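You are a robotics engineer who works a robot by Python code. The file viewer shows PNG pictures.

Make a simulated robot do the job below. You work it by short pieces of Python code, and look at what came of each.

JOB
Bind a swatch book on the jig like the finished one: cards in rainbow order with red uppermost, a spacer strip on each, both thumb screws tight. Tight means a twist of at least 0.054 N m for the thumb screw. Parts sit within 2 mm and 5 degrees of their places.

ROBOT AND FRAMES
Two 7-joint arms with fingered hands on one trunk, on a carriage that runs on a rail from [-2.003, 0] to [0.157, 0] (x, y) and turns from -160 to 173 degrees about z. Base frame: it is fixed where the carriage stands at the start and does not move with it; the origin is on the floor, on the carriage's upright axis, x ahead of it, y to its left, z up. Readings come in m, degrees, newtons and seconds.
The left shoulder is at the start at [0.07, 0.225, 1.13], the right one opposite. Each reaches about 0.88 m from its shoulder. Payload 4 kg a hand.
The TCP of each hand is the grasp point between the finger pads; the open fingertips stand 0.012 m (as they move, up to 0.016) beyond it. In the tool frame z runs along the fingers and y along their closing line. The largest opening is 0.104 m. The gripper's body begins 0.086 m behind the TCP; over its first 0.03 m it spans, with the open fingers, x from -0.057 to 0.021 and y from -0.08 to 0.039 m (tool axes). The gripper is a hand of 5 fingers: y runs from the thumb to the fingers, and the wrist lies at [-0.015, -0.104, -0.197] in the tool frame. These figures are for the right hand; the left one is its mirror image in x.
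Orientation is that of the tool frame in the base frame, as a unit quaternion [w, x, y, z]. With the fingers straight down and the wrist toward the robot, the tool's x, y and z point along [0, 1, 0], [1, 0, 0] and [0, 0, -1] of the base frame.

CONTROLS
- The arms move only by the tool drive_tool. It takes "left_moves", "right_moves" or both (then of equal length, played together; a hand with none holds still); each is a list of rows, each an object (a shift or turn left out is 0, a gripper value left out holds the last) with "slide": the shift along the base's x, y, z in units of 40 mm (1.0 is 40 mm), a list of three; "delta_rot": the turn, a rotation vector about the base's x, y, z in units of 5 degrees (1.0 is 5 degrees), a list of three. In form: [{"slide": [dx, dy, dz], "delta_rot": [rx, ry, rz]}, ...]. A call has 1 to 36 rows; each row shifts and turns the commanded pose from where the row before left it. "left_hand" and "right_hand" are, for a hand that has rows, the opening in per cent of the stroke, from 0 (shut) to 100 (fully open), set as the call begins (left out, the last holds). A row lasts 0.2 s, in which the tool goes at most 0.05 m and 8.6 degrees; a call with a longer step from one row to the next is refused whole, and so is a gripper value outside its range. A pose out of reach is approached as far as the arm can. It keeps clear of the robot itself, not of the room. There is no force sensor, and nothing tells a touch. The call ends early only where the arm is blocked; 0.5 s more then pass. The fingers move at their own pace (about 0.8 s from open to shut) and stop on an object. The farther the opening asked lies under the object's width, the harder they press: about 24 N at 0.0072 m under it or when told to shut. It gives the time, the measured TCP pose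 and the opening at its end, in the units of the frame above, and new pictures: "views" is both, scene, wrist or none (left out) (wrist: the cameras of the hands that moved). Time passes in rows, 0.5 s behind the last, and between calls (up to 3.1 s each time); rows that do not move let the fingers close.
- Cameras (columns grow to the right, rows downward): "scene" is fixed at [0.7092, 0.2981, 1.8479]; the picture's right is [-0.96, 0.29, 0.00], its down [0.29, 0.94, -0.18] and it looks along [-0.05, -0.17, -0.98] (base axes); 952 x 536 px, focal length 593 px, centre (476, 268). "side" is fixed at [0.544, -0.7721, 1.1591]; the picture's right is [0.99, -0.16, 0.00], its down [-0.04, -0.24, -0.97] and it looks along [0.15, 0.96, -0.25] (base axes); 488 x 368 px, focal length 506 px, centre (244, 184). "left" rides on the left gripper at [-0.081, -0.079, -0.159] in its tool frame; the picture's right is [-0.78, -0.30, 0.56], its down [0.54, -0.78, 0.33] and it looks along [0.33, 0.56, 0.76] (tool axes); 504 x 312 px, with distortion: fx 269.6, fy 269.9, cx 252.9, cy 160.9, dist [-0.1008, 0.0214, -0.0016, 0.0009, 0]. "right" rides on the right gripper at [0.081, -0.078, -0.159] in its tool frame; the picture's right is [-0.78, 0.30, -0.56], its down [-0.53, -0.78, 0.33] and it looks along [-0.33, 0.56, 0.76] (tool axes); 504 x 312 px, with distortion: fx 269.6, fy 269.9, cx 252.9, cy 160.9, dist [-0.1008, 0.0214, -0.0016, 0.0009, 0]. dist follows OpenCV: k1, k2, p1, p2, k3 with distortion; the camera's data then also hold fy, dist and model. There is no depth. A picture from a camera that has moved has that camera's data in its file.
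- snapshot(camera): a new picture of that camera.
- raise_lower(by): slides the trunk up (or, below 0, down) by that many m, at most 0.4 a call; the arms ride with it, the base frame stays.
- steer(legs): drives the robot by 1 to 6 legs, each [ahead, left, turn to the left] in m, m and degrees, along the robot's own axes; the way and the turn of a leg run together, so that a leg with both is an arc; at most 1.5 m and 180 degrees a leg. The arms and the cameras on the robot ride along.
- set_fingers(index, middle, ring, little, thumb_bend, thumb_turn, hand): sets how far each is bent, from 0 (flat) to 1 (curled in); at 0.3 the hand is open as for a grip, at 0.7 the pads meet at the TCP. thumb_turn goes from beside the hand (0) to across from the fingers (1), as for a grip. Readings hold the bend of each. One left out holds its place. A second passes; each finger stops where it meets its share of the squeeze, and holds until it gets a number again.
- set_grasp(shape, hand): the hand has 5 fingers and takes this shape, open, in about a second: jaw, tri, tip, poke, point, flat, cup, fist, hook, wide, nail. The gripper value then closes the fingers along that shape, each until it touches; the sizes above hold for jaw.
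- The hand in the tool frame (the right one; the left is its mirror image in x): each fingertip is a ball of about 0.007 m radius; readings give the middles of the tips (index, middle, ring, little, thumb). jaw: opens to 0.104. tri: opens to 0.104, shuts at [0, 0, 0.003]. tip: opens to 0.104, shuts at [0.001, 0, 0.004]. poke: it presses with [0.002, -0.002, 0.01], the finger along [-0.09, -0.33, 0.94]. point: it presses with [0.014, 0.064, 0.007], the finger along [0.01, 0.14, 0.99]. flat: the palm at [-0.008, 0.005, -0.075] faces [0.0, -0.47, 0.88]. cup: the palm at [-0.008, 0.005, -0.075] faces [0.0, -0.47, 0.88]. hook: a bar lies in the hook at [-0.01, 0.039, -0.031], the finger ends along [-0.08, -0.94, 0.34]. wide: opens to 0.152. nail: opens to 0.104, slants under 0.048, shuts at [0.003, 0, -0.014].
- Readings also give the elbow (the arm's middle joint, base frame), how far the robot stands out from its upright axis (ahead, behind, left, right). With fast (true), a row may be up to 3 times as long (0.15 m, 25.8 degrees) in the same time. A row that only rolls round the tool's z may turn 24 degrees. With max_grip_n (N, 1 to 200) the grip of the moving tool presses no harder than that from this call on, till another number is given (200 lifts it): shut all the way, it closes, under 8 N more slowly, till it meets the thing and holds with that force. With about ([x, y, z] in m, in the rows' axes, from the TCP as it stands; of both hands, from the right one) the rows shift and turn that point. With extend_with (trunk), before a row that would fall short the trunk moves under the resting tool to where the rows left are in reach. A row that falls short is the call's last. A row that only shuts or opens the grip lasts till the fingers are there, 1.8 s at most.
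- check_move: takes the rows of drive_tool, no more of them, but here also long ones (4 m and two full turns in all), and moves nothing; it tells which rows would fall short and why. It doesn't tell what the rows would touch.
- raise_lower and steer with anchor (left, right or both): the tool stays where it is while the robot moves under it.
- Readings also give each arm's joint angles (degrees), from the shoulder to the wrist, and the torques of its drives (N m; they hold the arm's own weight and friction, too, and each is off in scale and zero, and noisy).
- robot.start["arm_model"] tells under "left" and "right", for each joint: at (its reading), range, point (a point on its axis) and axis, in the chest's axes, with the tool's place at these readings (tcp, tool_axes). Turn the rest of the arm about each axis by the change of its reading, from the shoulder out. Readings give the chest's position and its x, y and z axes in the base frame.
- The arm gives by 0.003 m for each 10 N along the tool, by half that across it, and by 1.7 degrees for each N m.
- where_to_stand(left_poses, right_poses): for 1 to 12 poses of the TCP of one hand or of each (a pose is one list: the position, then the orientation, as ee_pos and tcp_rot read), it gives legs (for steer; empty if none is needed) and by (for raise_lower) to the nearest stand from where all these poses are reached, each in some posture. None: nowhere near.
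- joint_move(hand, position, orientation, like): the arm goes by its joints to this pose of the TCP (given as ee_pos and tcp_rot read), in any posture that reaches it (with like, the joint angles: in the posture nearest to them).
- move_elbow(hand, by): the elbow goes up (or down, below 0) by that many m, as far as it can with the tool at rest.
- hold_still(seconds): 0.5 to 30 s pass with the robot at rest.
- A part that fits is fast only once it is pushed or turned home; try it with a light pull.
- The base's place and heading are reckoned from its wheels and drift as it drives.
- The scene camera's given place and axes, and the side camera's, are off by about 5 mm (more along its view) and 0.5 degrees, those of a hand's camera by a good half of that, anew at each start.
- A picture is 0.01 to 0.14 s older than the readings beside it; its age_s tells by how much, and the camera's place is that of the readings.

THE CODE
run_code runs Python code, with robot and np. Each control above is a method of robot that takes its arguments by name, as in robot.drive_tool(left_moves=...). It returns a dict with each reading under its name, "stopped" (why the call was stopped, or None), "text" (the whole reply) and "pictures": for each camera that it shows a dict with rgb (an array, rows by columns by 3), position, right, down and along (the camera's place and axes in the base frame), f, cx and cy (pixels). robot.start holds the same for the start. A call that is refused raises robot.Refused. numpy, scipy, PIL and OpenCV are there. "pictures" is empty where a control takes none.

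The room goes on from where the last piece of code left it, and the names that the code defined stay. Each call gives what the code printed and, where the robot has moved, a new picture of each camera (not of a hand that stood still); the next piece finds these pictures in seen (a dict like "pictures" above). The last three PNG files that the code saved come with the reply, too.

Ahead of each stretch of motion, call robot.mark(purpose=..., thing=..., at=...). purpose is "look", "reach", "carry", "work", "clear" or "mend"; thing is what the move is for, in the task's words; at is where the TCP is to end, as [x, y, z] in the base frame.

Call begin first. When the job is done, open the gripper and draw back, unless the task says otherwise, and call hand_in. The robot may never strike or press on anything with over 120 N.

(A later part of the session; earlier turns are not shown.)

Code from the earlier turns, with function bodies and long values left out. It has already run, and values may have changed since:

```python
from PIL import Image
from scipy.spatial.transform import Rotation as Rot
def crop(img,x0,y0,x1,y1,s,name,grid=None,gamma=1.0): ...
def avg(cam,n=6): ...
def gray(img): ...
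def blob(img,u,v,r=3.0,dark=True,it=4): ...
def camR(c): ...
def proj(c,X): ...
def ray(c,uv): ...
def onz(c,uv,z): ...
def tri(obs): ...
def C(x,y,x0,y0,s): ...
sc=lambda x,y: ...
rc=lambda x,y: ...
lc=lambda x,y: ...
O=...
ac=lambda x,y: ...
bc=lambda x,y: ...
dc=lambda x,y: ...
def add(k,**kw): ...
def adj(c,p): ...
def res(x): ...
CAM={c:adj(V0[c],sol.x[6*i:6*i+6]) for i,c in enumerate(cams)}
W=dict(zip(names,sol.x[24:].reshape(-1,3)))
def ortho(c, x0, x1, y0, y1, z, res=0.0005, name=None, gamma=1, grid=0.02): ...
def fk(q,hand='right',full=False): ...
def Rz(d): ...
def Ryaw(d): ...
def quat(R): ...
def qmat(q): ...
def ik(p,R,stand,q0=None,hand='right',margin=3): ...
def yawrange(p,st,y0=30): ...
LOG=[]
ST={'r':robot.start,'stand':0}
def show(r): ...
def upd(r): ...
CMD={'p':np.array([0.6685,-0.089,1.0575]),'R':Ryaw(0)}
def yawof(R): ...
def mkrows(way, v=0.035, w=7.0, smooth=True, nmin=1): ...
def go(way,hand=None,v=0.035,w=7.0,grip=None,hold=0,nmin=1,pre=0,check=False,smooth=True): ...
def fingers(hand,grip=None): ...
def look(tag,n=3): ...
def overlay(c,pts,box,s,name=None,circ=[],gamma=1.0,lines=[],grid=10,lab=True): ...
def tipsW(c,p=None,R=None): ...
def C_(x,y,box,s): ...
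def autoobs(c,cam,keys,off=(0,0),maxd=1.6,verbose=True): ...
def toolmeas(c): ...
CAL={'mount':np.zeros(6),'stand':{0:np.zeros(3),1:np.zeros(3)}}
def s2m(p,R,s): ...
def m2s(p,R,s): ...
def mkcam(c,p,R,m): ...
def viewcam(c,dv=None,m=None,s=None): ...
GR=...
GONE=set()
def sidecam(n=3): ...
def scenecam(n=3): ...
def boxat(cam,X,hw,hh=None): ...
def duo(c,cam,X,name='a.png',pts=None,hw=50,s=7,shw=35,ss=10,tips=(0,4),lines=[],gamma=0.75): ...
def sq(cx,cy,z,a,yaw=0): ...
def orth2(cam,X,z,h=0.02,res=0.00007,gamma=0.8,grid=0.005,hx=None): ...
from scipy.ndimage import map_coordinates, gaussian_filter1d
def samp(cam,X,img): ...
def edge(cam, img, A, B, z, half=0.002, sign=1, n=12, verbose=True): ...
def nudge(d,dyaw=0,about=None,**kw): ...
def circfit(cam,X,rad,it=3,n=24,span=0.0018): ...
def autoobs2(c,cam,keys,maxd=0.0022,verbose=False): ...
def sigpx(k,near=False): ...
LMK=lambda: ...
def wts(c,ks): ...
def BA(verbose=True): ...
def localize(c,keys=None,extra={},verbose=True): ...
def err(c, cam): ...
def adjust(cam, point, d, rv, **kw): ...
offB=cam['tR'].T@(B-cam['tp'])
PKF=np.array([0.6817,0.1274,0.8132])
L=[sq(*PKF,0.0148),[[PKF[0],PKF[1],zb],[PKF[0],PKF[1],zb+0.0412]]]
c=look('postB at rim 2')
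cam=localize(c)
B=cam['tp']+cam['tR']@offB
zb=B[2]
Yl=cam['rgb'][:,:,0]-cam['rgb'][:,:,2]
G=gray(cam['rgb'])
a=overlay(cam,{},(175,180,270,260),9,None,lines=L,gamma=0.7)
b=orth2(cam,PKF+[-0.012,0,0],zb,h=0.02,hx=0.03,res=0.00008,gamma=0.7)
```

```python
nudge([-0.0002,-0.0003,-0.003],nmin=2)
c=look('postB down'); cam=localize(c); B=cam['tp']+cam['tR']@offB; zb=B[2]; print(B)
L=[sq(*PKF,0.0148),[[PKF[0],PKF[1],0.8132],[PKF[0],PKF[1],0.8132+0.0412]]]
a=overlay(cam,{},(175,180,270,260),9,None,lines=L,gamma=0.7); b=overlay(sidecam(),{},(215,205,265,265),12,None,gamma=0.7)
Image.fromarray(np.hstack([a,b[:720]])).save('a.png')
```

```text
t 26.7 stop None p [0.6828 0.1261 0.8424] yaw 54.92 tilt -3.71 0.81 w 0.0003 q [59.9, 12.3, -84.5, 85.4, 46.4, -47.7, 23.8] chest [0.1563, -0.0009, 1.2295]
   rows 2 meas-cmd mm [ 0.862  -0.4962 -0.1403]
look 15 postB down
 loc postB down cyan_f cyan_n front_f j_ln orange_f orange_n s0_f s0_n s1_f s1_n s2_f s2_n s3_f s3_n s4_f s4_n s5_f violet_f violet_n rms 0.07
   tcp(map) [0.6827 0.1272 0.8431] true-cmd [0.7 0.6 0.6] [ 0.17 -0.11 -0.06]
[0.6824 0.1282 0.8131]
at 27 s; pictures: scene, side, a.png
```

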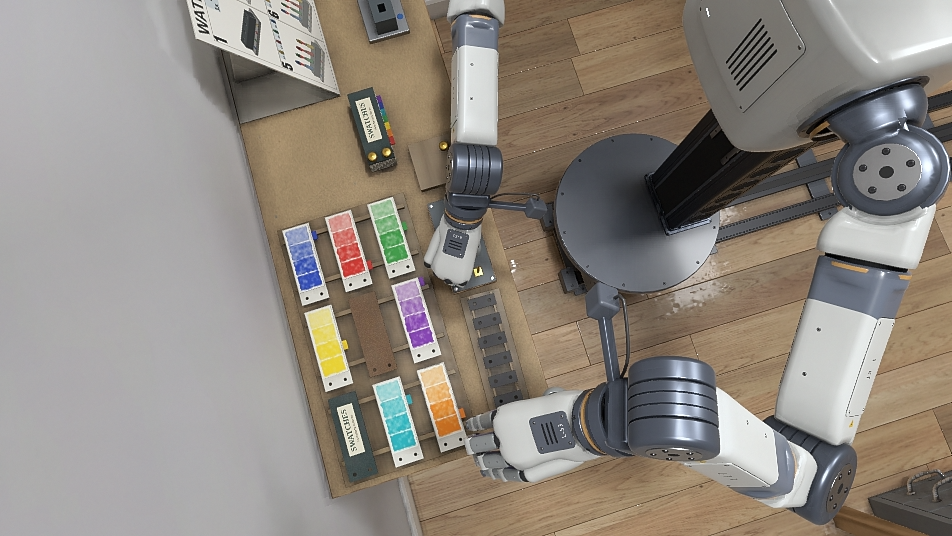

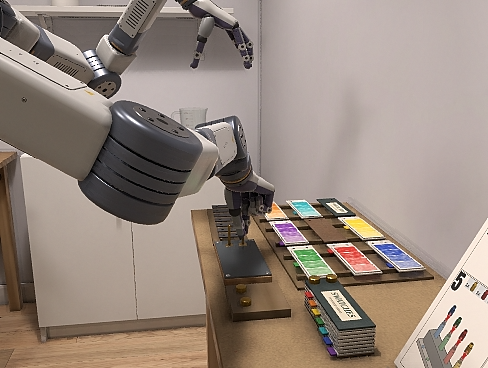

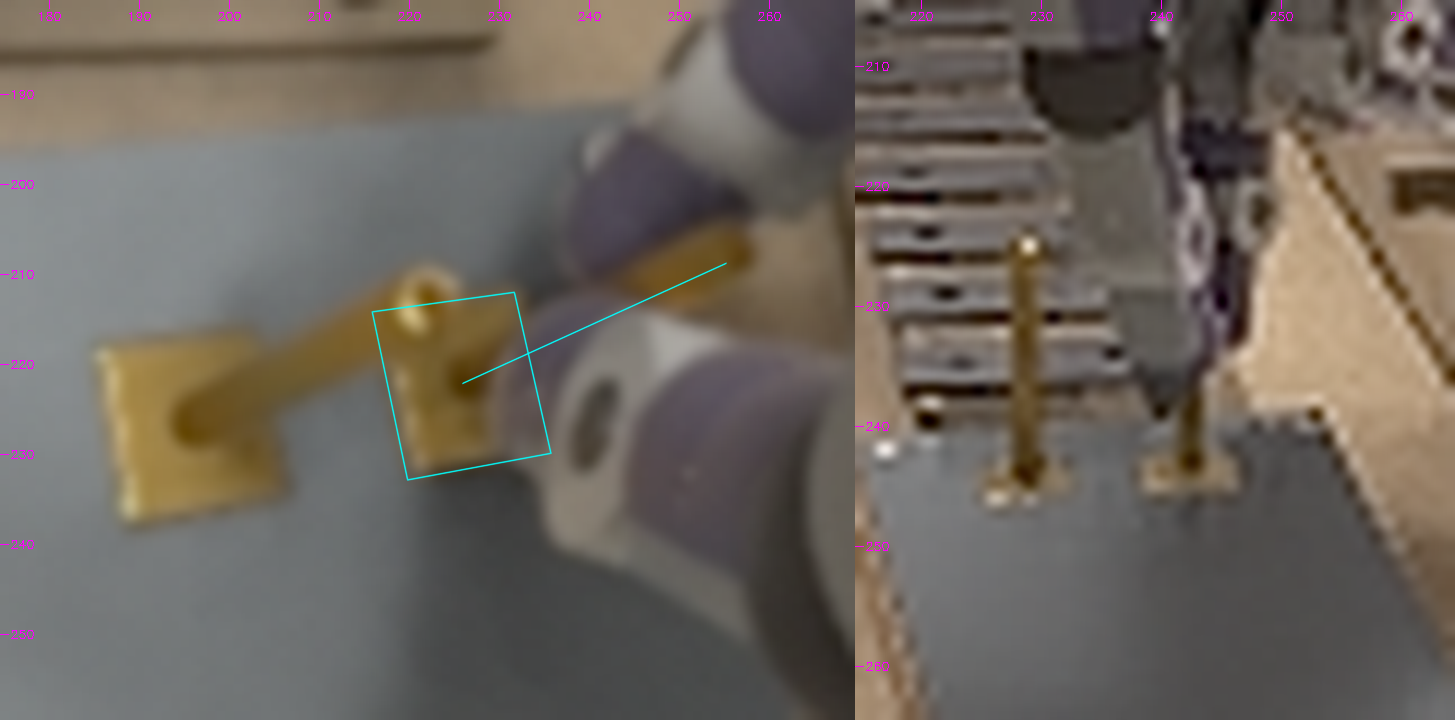

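```python
robot.mark(purpose='clear',thing='second binding post',at=[0.683,0.127,0.885])
r=fingers(20)
c=look('postB released'); cam=localize(c)
a=overlay(cam,{},(175,180,270,260),9,None,lines=L,gamma=0.7); b=overlay(sidecam(),{},(215,205,265,265),12,None,gamma=0.7)
Image.fromarray(np.hstack([a,b[:720]])).save('a.png')
tg={'front':([0.936,0.335,0.82],1),'frontup':([0.936,0.335,0.86],1),'yellow':([0.94,0.19,0.82],1),'cyan':([0.857,0.335,0.82],1),'s6':([0.67,0.388,0.82],-2),'s0up':([0.663,0.182,0.875],-2),'jig':([0.667,0.07,0.825],0),'jigup':([0.667,0.129,0.875],0),'jigup2':([0.667,0.06,0.875],0),'scr':([0.647,-0.111,0.82],110),'scr60':([0.647,-0.111,0.82],60)}
for h in (45,50,55):
  for cz in (1.19,1.23,1.26):
    st=(0.156,h,cz); out=[]
    for k,(p,y) in tg.items():
        q,e=ik(p,Ryaw(y),st,q0=[50,30,-70,90,20,-80,70],margin=2); out.append('%s:%s'%(k,'%d/%d'%(q[3],q[5]) if e<1e-3 else 'X%.3f'%e))
    print(h,cz,' '.join(out))
```

```text
t 28.2 stop None p [0.6827 0.1262 0.8423] yaw 54.92 tilt -3.71 0.81 w 0.0207 q [59.9, 12.3, -84.5, 85.4, 46.3, -47.7, 23.8] chest [0.1564, -0.0008, 1.2295]
   tips [[-0.0001, 0.0174, 0.0043], [-0.0083, -0.0043, -0.0506], [-0.0247, -0.0075, -0.0564], [-0.0357, -0.0096, -0.0616], [0.0, -0.0193, 0.0023]] [0.61, 0.95, 0.96, 0.97, 0.62, 1.0]
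look 16 postB released
 loc postB released cyan_f cyan_n front_f j_lf j_ln orange_f orange_n s0_f s0_n s1_f s1_n s2_f s2_n s3_f s3_n s4_f s4_n s5_f violet_f violet_n rms 0.08
   tcp(map) [0.6827 0.1273 0.843 ] true-cmd [0.8 0.7 0.5] [ 0.18 -0.14 -0.02]
45 1.19 front:20/-59 frontup:30/-66 yellow:65/-70 cyan:55/-77 s6:73/-100 s0up:120/-113 jig:131/-97 jigup:128/-109 jigup2:137/-101 scr:115/-35 scr60:130/-9
45 1.23 front:X0.006 frontup:20/-59 yellow:60/-65 cyan:49/-72 s6:68/-95 s0up:117/-109 jig:127/-93 jigup:125/-104 jigup2:133/-97 scr:111/-30 scr60:125/-12
45 1.26 front:X0.018 frontup:X0.003 yellow:56/-61 cyan:44/-67 s6:64/-91 s0up:114/-105 jig:123/-89 jigup:122/-100 jigup2:130/-94 scr:107/-28 scr60:121/-16
50 1.19 front:37/-65 frontup:43/-71 yellow:71/-70 cyan:62/-79 s6:79/-102 s0up:124/-113 jig:134/-94 jigup:132/-107 jigup2:140/-97 scr:116/36 scr60:130/-7
50 1.23 front:27/-58 frontup:37/-65 yellow:66/-65 cyan:57/-74 s6:74/-97 s0up:121/-108 jig:129/-91 jigup:129/-103 jigup2:136/-94 scr:111/31 scr60:125/-13
50 1.26 front:12/-49 frontup:30/-60 yellow:62/-61 cyan:53/-70 s6:71/-93 s0up:118/-105 jig:125/-88 jigup:125/-99 jigup2:133/-91 scr:108/27 scr60:121/-20
55 1.19 front:47/-69 frontup:51/-74 yellow:75/-69 cyan:69/-81 s6:84/-104 s0up:128/-112 jig:137/-91 jigup:135/-105 jigup2:X0.006 scr:116/31 scr60:129/-5
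55 1.23 front:40/-63 frontup:47/-69 yellow:71/-65 cyan:64/-76 s6:80/-99 s0up:125/-107 jig:132/-88 jigup:132/-100 jigup2:139/-90 scr:111/28 scr60:125/-18
55 1.26 front:33/-58 frontup:42/-65 yellow:67/-61 cyan:60/-72 s6:76/-95 s0up:122/-104 jig:128/-86 jigup:128/-97 jigup2:135/-88 scr:108/26 scr60:121/-28
at 28 s; pictures: scene, right, side, a.png
```

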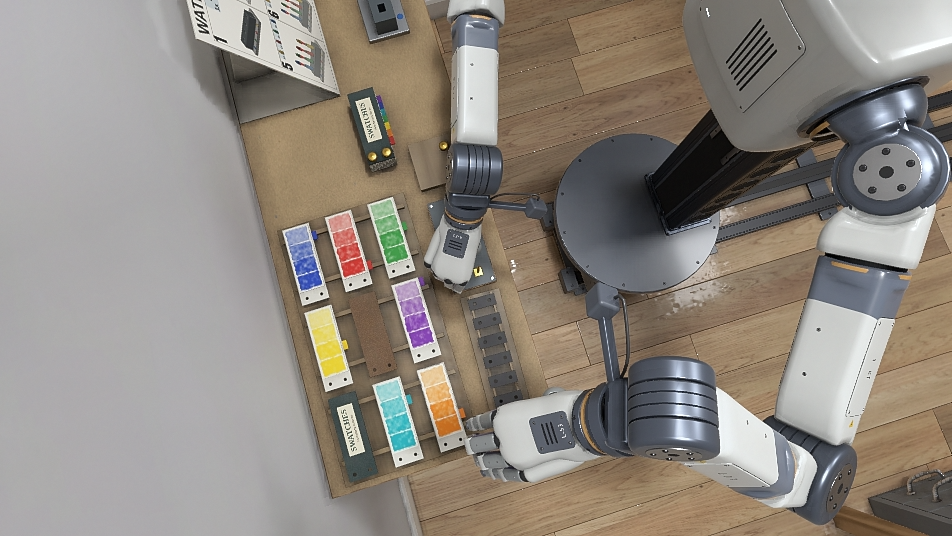

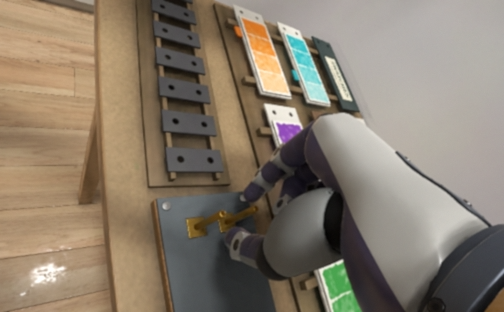

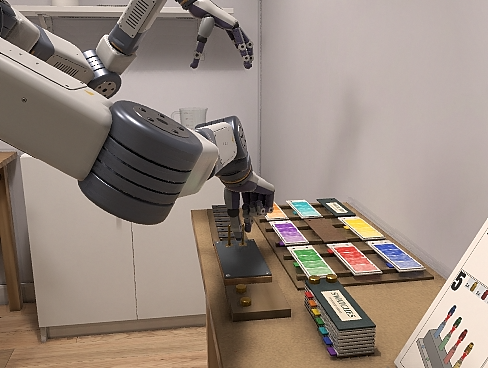

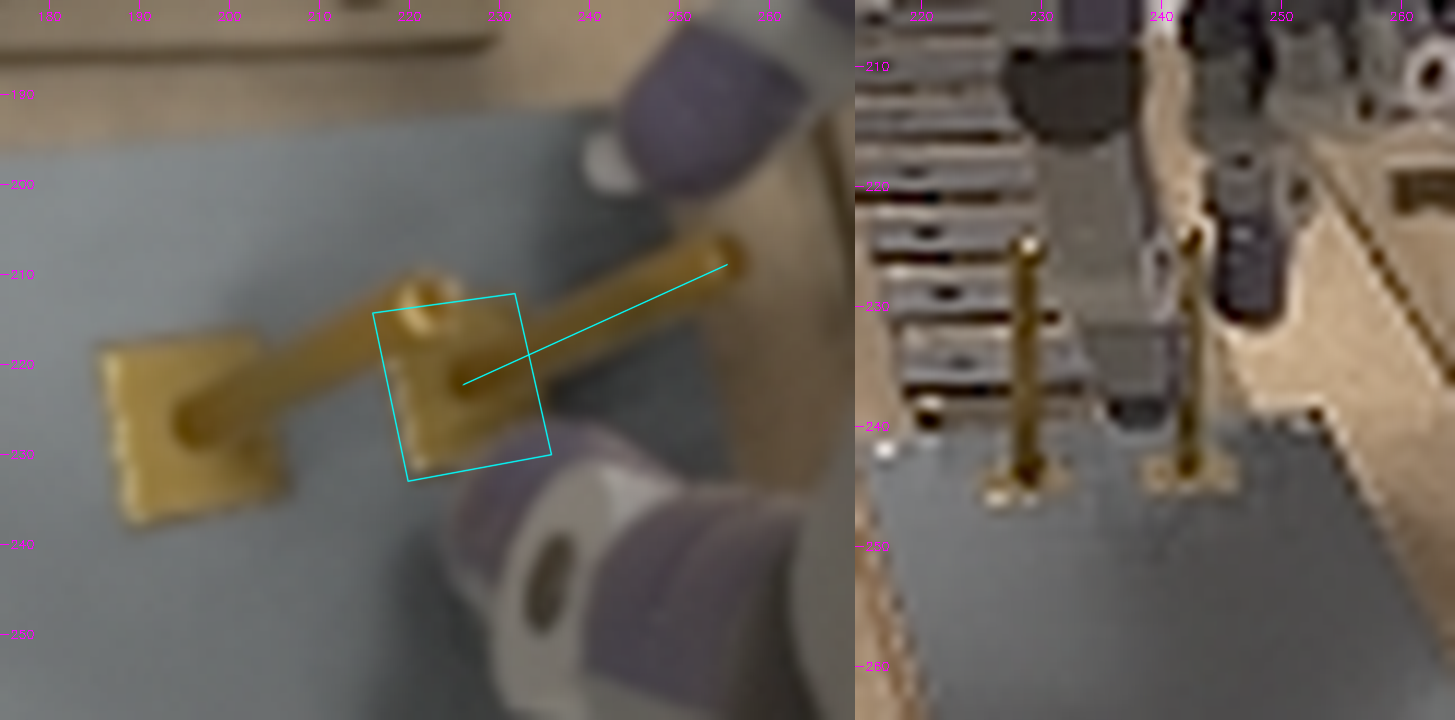

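```python
robot.mark(purpose='reach',thing='back cover',at=[0.86,0.178,0.82])
p=CMD['p']; way=[(p+[0,-0.001,0.04],54),([0.76,0.15,0.895],20)]
go(way)
c=look('leaving jig'); cam=localize(c)
r=upd(robot.steer(legs=[[0,0,42]],anchor='right')); print(r['robot x, y, heading'],r['chest axes'],r['left_ee_pos'],r['right_elbow'])
r=upd(robot.set_grasp(shape='tri',hand='right')); print(r['right_fingertips'],r['right_bend'])
```

```text
t 30.4 stop None p [0.7619 0.1495 0.895 ] yaw 20.04 tilt -0.07 -0.09 w 0.0203 q [67.0, -2.1, -81.3, 69.3, 35.5, -67.2, 55.6] chest [0.1559, 0.0002, 1.2298]
   rows 9 meas-cmd mm [ 1.9 -0.5  0. ]
look 17 leaving jig
 loc leaving jig back_f back_n green_n j_lf orange_f orange_n s0_f s0_n s1_f s2_f s2_n s3_f violet_f violet_n yellow_f yellow_n rms 0.15
   tcp(map) [0.7614 0.1508 0.8956] true-cmd [1.4 0.8 0.6] [-0.   -0.07  0.09]
t 37.0 stop None p [0.7615 0.1463 0.8944] yaw 19.38 tilt -0.05 0.32 w 0.0203 q [55.5, 58.3, -71.9, 111.8, 33.0, -76.4, 79.6] chest [0.1558, -0.0002, 1.2299]
[0.1569, 0.0016, 41.4] [[0.7478, 0.6639, 0.0], [-0.6639, 0.7478, 0.0001], [0.0, -0.0001, 1.0]] [0.3071, 0.6067, 1.1475] [0.666, -0.2228, 1.1257]
t 37.9 stop None p [0.7616 0.1465 0.8946] yaw 19.38 tilt -0.05 0.32 w 0.1002 q [55.5, 58.3, -71.9, 111.7, 33.0, -76.5, 79.6] chest [0.1558, -0.0001, 1.2299]
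[[0.008, 0.0578, 0.0033], [-0.0087, 0.0551, 0.0047], [-0.0244, -0.0067, -0.0546], [-0.0357, -0.0096, -0.0616], [-0.0001, -0.0585, 0.003]] [0.31, 0.33, 0.95, 0.96, 0.3, 0.97]
at 38 s; pictures: scene, right, left, side
```

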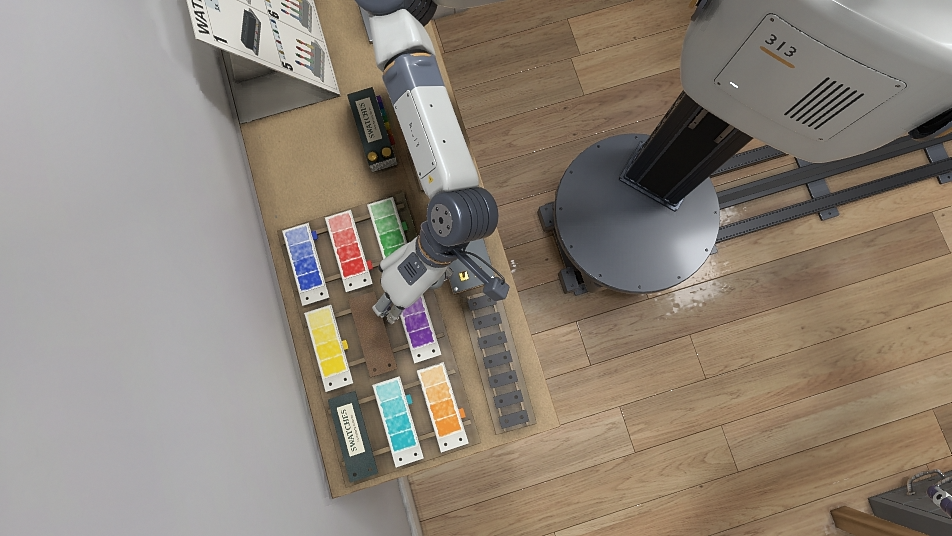

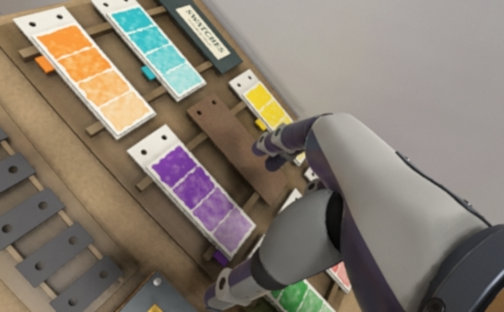

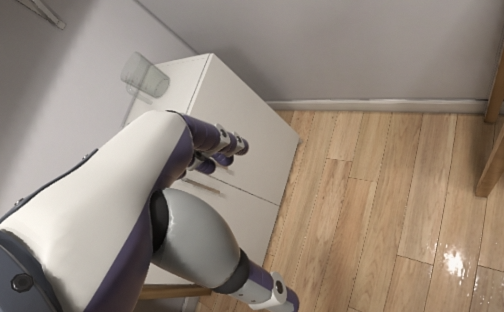

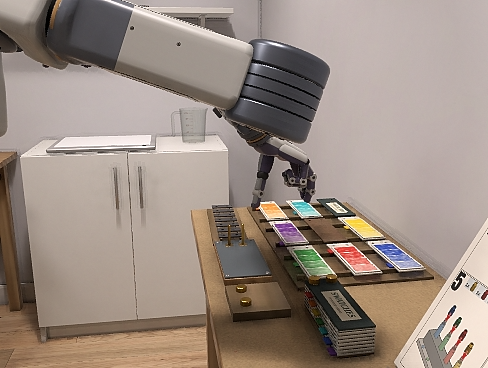

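```python
CMD['p']=np.array([0.7615,0.1464,0.8945]); CMD['R']=Ryaw(19.4)
ST['stand']=2; CAL['stand'][2]=np.zeros(3)
c=look('after turn'); cam=viewcam(c)
best=None
for dx in np.arange(-0.005,0.0051,0.001):
  for dy in np.arange(-0.006,0.0061,0.001):
    U=proj(cam,np.array([W[k]+[dx,dy,0] for k in ['violet_n','violet_f','orange_n','orange_f','yellow_n','yellow_f','cyan_n']])); s=map_coordinates(gray(c['rgb']),[U[:,1],U[:,0]],order=1).sum()
    if best is None or s<best[0]: best=(s,dx,dy)
print(best); CAL['stand'][2]=np.array([-best[1],-best[2],0])
c['obs']=autoobs2(c,viewcam(c),LMK()); print(list(c['obs']))
BA(verbose=3)
for k in ['back_n','back_f','violet_n','violet_f','s0_n','s0_f','j_ln','j_rn','postA_bot','postA_top','scr1']: print(k,W[k])
Image.fromarray(np.hstack([overlay(viewcam(LOG[i]),{},boxat(viewcam(LOG[i]),[0.668,0.1275,0.85],35),10,None,gamma=0.7) for i in (16,8)])).save('a.png')
overlay(sidecam(),{},(210,210,350,300),10,'b.png',gamma=0.7);
```

```text
look 18 after turn
(np.float64(456.966340568232), np.float64(-0.001), np.float64(-0.001))
['back_f', 'back_n', 'j_lf', 'orange_f', 'orange_n', 'red_f', 's0_f', 's1_f', 's2_f', 's3_f', 'violet_f', 'violet_n', 'yellow_f', 'yellow_n']
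cost 215 n 983 par 291 mount mm [-0.5453  2.7032 -1.3722] deg [-0.0127 -0.159   0.2429] sd [0.3569 0.3604 1.0481]
stands {0: array([-0.    , -0.0005, -0.0003]), 1: array([-0., -0.,  0.]), 2: array([ 0.0003, -0.    , -0.0001])}
postB released 20 dv [0.   0.22 0.15] [ 0.1  -0.02  0.02] rms 0.05 true-cmd [1.  0.3 0.4]
leaving jig 16 dv [0.36 0.5  0.13] [0.01 0.01 0.12] rms 0.09 true-cmd [1.4 0.6 0.4]
after turn 14 dv [ 0.  -0.   0.2] [ 0.02 -0.06 -0.  ] rms 0.22 true-cmd [-0.2  0.6  0.5]
back_n [0.8464 0.2377 0.8181]
back_f [0.8726 0.238  0.8179]
violet_n [0.7684 0.2365 0.8176]
violet_f [0.7943 0.2369 0.8176]
s0_n [0.6518 0.1807 0.8165]
s0_f [0.6776 0.1798 0.8166]
j_ln [0.6354 0.1452 0.8155]
j_rn [ 0.6349 -0.0105  0.8156]
postA_bot [ 0.6085 -0.1425  0.8028]
postA_top [ 0.6084 -0.1423  0.8447]
scr1 [ 0.6487 -0.0676  0.8211]
at 38 s; pictures: a.png, b.png
```

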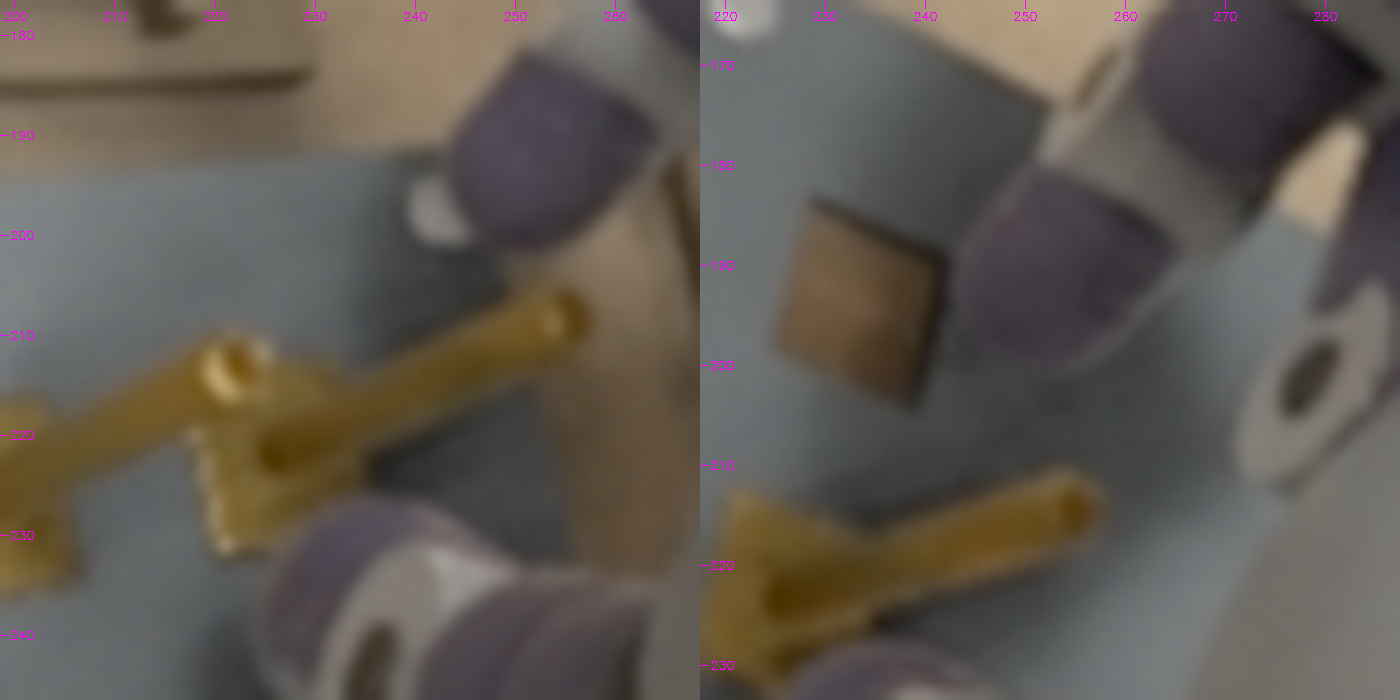

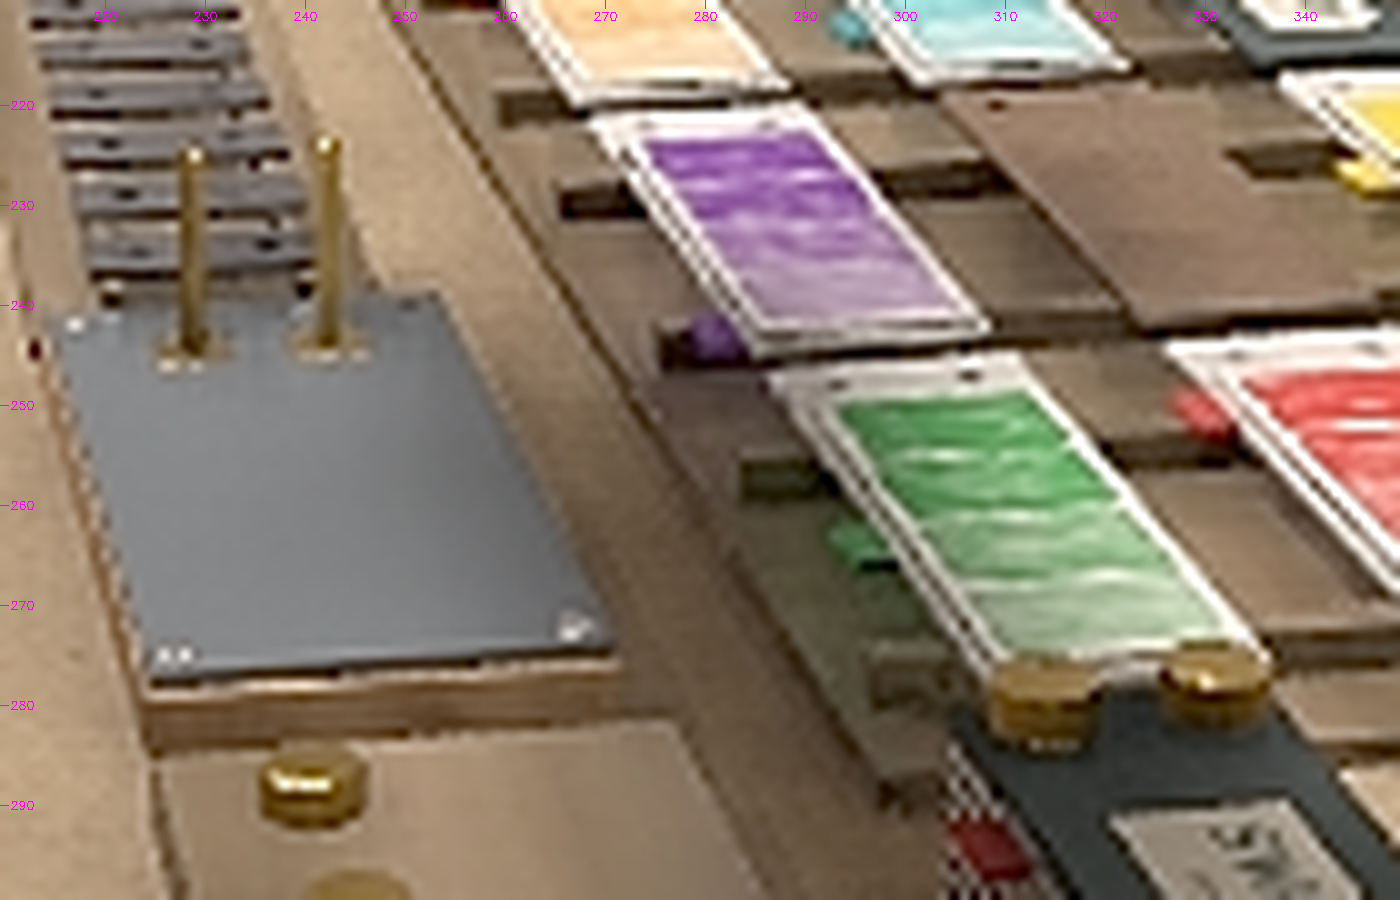

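```python
b16=boxat(viewcam(LOG[16]),[0.668,0.1275,0.85],35); b8=boxat(viewcam(LOG[8]),[0.668,0.1275,0.85],35)
W['Pn']=np.array([0.656,0.127,0.856]); W['Pf']=np.array([0.682,0.127,0.856])
LOG[16]['obs'].update(Pn=C_(235,368,b16,10),Pf=C_(563,318,b16,10)); LOG[8]['obs'].update(Pn=C_(1075-700,508,b8,10))
b=(175,180,270,260); LOG[14]['obs'].update(Pn=C_(413,311,b,9)); LOG[15]['obs'].update(Pn=C_(426,299,b,9))
O['side'].update(Pn=C_(194,147,(210,210),10),Pf=C_(326,139,(210,210),10))
GR.append(['Pn','Pf'])
BA(verbose=False); print(W['Pn'],W['Pf'],W['j_ln'],W['postA_top'],W['postA_bot'],W['violet_n'],W['s0_n'])
ims=[]
for i in (3,5):
    c=LOG[i]; cam=viewcam(c); T=tipsW(c,cam['tp'],cam['tR']); circ=[(T[j],0.007) for j in (0,4)]; sd=dict(CAM['side']); sd['rgb']=c['side']
    ims.append(np.hstack([overlay(cam,{},boxat(cam,cam['tp'],42),7,None,circ,0.7),overlay(sd,{},boxat(sd,cam['tp'],21),14,None,circ,0.7)]))
Image.fromarray(np.vstack(ims)).save('a.png')
```

```text
cost 224 n 999 par 294 mount mm [-0.5749  2.744  -1.5856] deg [-0.0176 -0.1686  0.243 ] sd [0.3564 0.36   1.0393]
stands {0: array([-0.    , -0.0006, -0.0002]), 1: array([-0., -0.,  0.]), 2: array([ 0.0003, -0.    , -0.0001])}
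[0.6555 0.1274 0.8558] [0.6812 0.1276 0.8558] [0.6354 0.1451 0.8157] [ 0.6084 -0.1423  0.8449] [ 0.6085 -0.1425  0.803 ] [0.7684 0.2365 0.8178] [0.6518 0.1807 0.8167]
at 38 s; pictures: a.png
```

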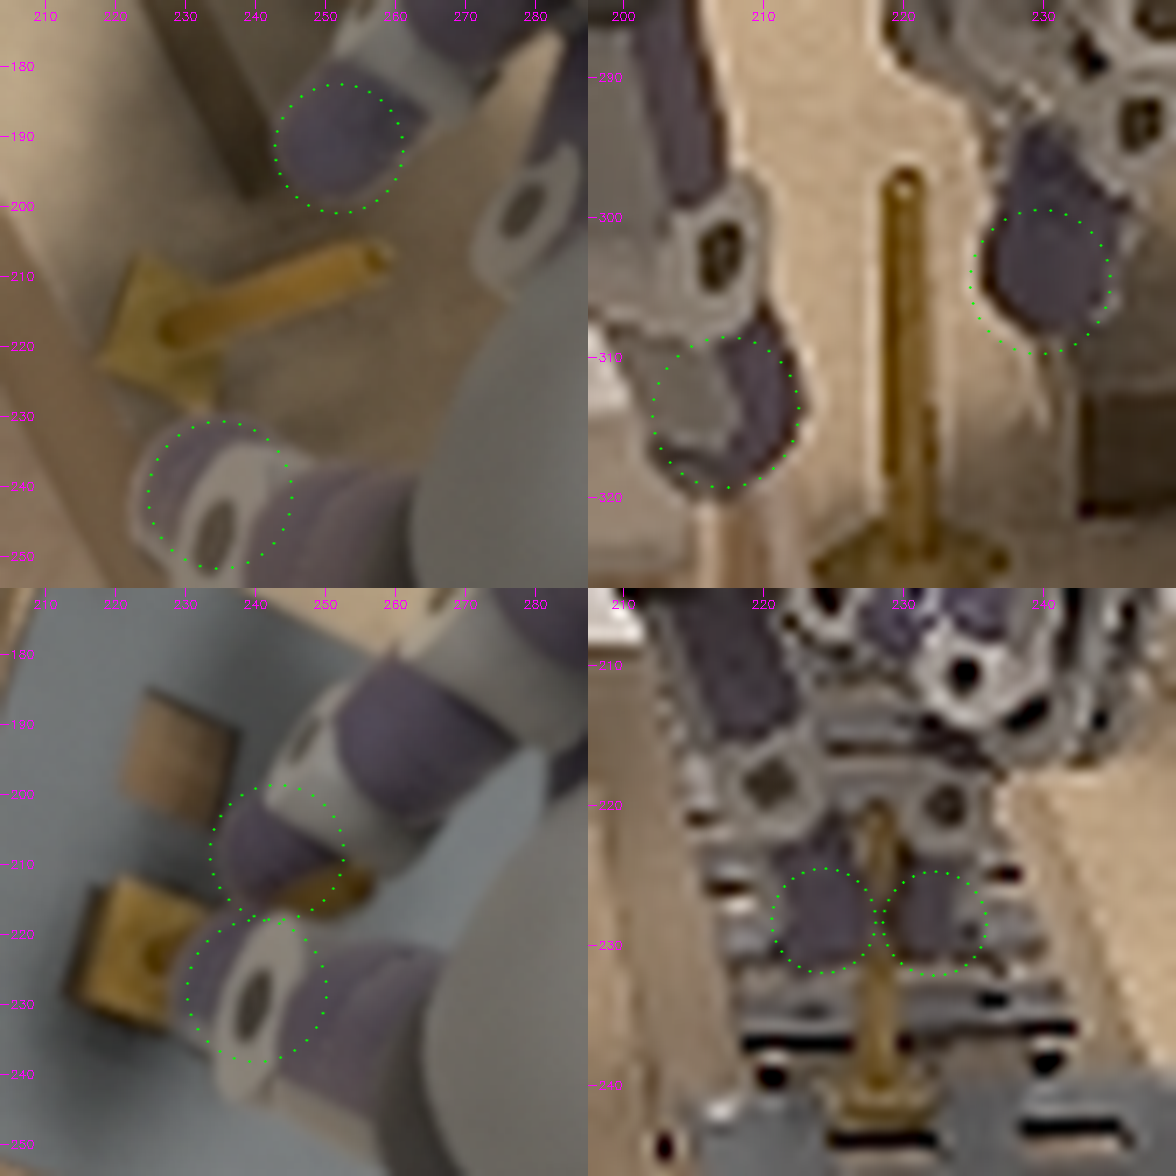

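```python
def cmdof(p,yaw):
    pc,R=m2s(np.array(p,float),Ryaw(yaw),CAL['stand'][ST['stand']]); return pc,R
def partpose(k):
    n,f=W[k+'_n'],W[k+'_f']; return (n+f)/2,np.degrees(np.arctan2(f[1]-n[1],f[0]-n[0]))
hc,yw=partpose('back'); print(hc,yw)
g=hc+Rz(yw)@np.array([0,-0.058,0]); g[2]=0.8188
pg,Rg=cmdof(g,yw); pg=pg-np.array([0.0004,0.0004,0.0004])
way=[(pg+[-0.008,-0.003,0.045],Rz(2)@Rg),(pg+[0,0,0.02],Rg),(pg,Rg)]
go(way,check=True)
go(way,hand=57,v=0.03)
c=look('at back'); cam=localize(c); print(ST['r']['right_fingertips'])
duo(c,cam,cam['tp'],tips=(0,1,4),hw=70,s=5)
```

```text
[0.8595 0.2378 0.8182] 0.7033060590840353
every row is in reach
right fingertips at the last pose, as now bent (base frame): [[0.918, 0.189, 0.816], [0.915, 0.172, 0.814], [0.853, 0.155, 0.874], [0.851, 0.144, 0.881], [0.802, 0.179, 0.817]]
t 39.8 stop None p [0.8594 0.1784 0.8197] yaw 0.73 tilt -0.08 0.24 w 0.0597 q [55.0, 42.7, -71.7, 79.7, 28.6, -72.9, 85.4] chest [0.1558, -0.0001, 1.2298]
   rows 7 meas-cmd mm [-0.0767 -1.0543  1.3   ]
look 19 at back
 loc at back back_f back_n red_n violet_f yellow_f yellow_n rms 0.10
   tcp(map) [0.8598 0.1788 0.819 ] true-cmd [-0.  -0.6  0.6] [ 0.11 -0.12  0.07]
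[[0.0089, 0.0368, 0.0034], [-0.0092, 0.0372, 0.0036], [-0.0244, -0.0067, -0.0546], [-0.0366, -0.0076, -0.0615], [0.0003, -0.0375, 0.0031]]
at 40 s; pictures: scene, right, side, a.png
```

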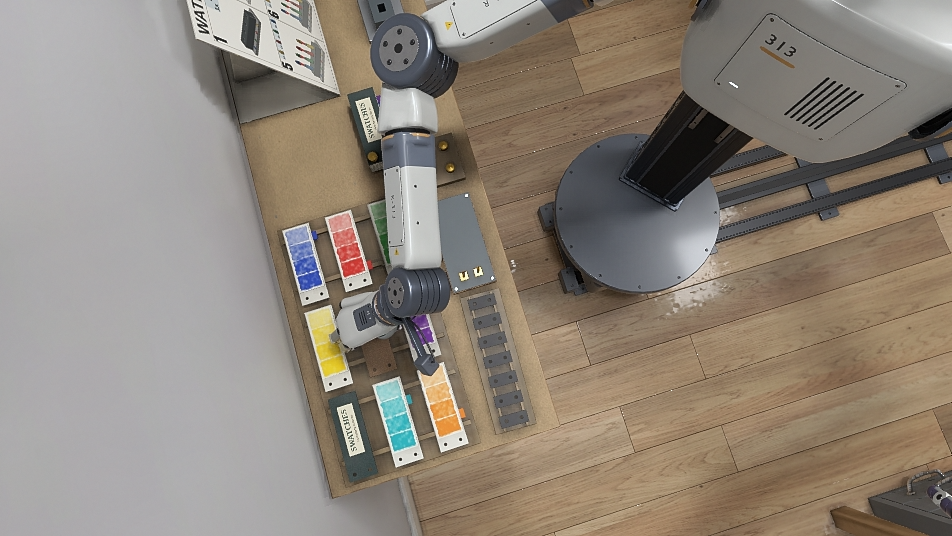

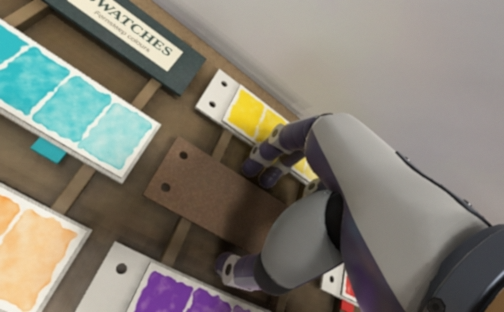

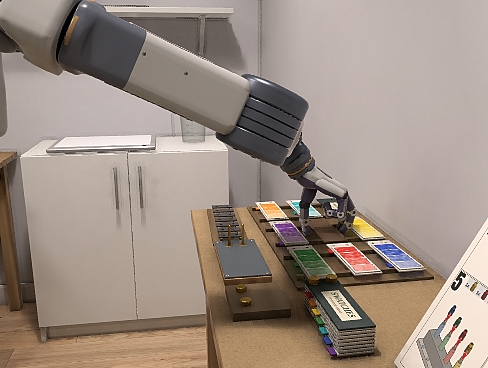

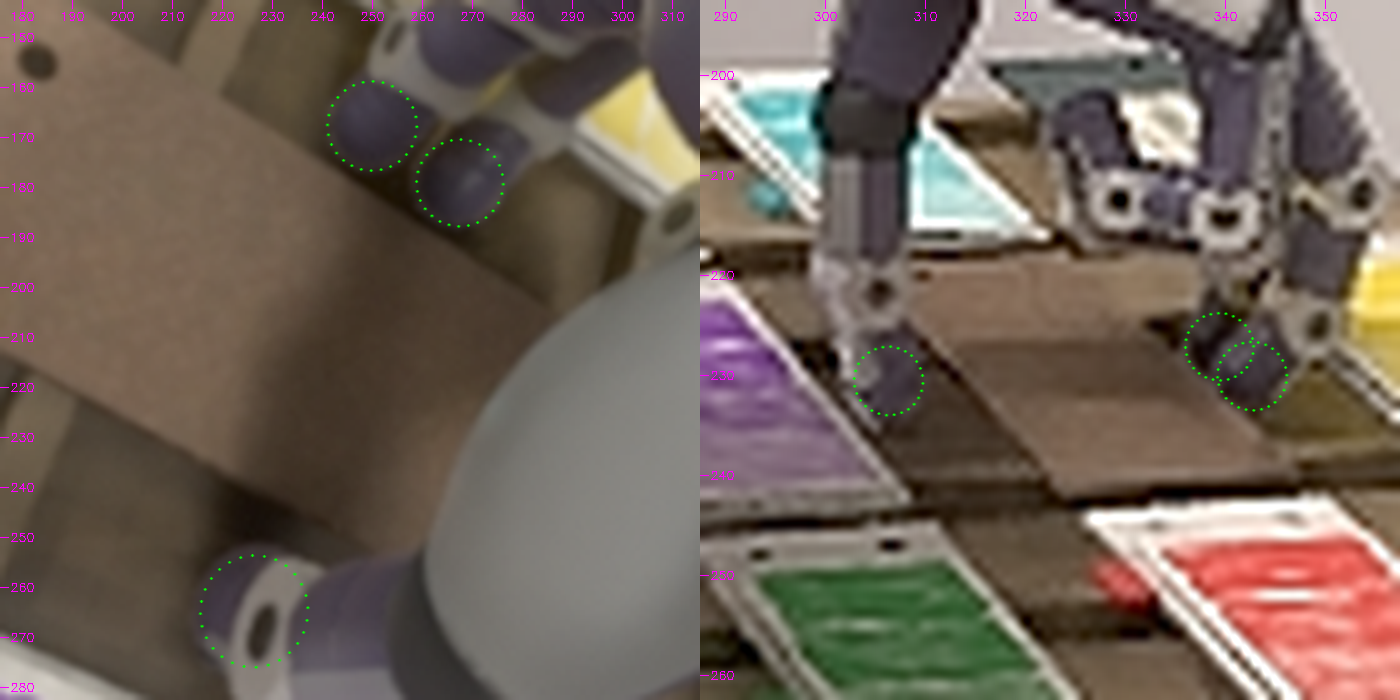

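```python
GONE|={'back_n','back_f'}
r=fingers(0,grip=7)
c=look('back gripped'); cam=localize(c)
def holes_in(cam,k,z=None,search=0.005):
    # find the two holes of part k near their map places
    out=[]; G=gray(cam['rgb']); best=None
    Xs=[W[k+'_n'].copy(),W[k+'_f'].copy()] if isinstance(k,str) else [np.array(x,float) for x in k]
    if z is not None:
        for X in Xs: X[2]=z
    th=np.linspace(0,2*np.pi,10,endpoint=False); D=np.c_[np.cos(th),np.sin(th),0*th]
    g=np.arange(-search,search+1e-6,0.0005); dX=np.array([[a,b,0] for a in g for b in g]); sc=0
    for X in Xs:
        Pin=X+dX[:,None,:]+0.0014*D; Pout=X+dX[:,None,:]+0.0042*D
        vi=np.stack([samp(cam,Pin,cam['rgb'][:,:,j]) for j in range(3)],2); vo=np.stack([samp(cam,Pout,cam['rgb'][:,:,j]) for j in range(3)],2)
        m=np.median(vo,1); sc=sc+np.linalg.norm(vi-m[:,None],axis=2).mean(1)-1.5*np.linalg.norm(vo-m[:,None],axis=2).mean(1)
    d=dX[np.argmax(sc)]
    for X in Xs:
        Y,r,e,con=circfit(cam,X+d,0.0028); out.append(Y); print('   hole',Y,'r %.2f e %.2f con %.1f'%(r*1000,e*1000,con))
    v=out[1]-out[0]; print('   spacing %.2f yaw %.2f'%(1000*np.linalg.norm(v),np.degrees(np.arctan2(v[1],v[0]))))
    return np.array(out)
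H=holes_in(cam,'back'); HT=(H-cam['tp'])@cam['tR']; print(HT)
duo(c,cam,cam['tp']+[0,0.025,0],tips=(0,1,4),hw=70,s=5,pts={'n':H[0],'f':H[1]})
```

```text
t 41.3 stop None p [0.8592 0.1785 0.8196] yaw 0.73 tilt -0.08 0.24 w 0.0427 q [55.0, 42.7, -71.7, 79.7, 28.6, -72.9, 85.4] chest [0.1558, -0.0001, 1.2298]
   tips [[0.0077, 0.0272, 0.0042], [-0.008, 0.027, 0.0043], [-0.0248, -0.0079, -0.0594], [-0.0362, -0.0074, -0.0656], [0.0007, -0.0319, 0.0031]] [0.54, 0.54, 0.98, 0.99, 0.53, 1.0]
look 20 back gripped
 loc back gripped red_n violet_f yellow_f yellow_n rms 0.11
   tcp(map) [0.8594 0.1788 0.8185] true-cmd [-0.4 -0.6  0.1] [ 0.09 -0.1   0.02]
   hole [0.8452 0.2373 0.8183] r 2.89 e 0.03 con 5.7
   hole [0.8715 0.2373 0.8181] r 2.76 e 0.04 con 7.6
   spacing 26.39 yaw -0.01
[[ 0.0587 -0.0135  0.0003]
 [ 0.0583  0.0129  0.0005]]
at 41 s; pictures: scene, right, side, a.png
```

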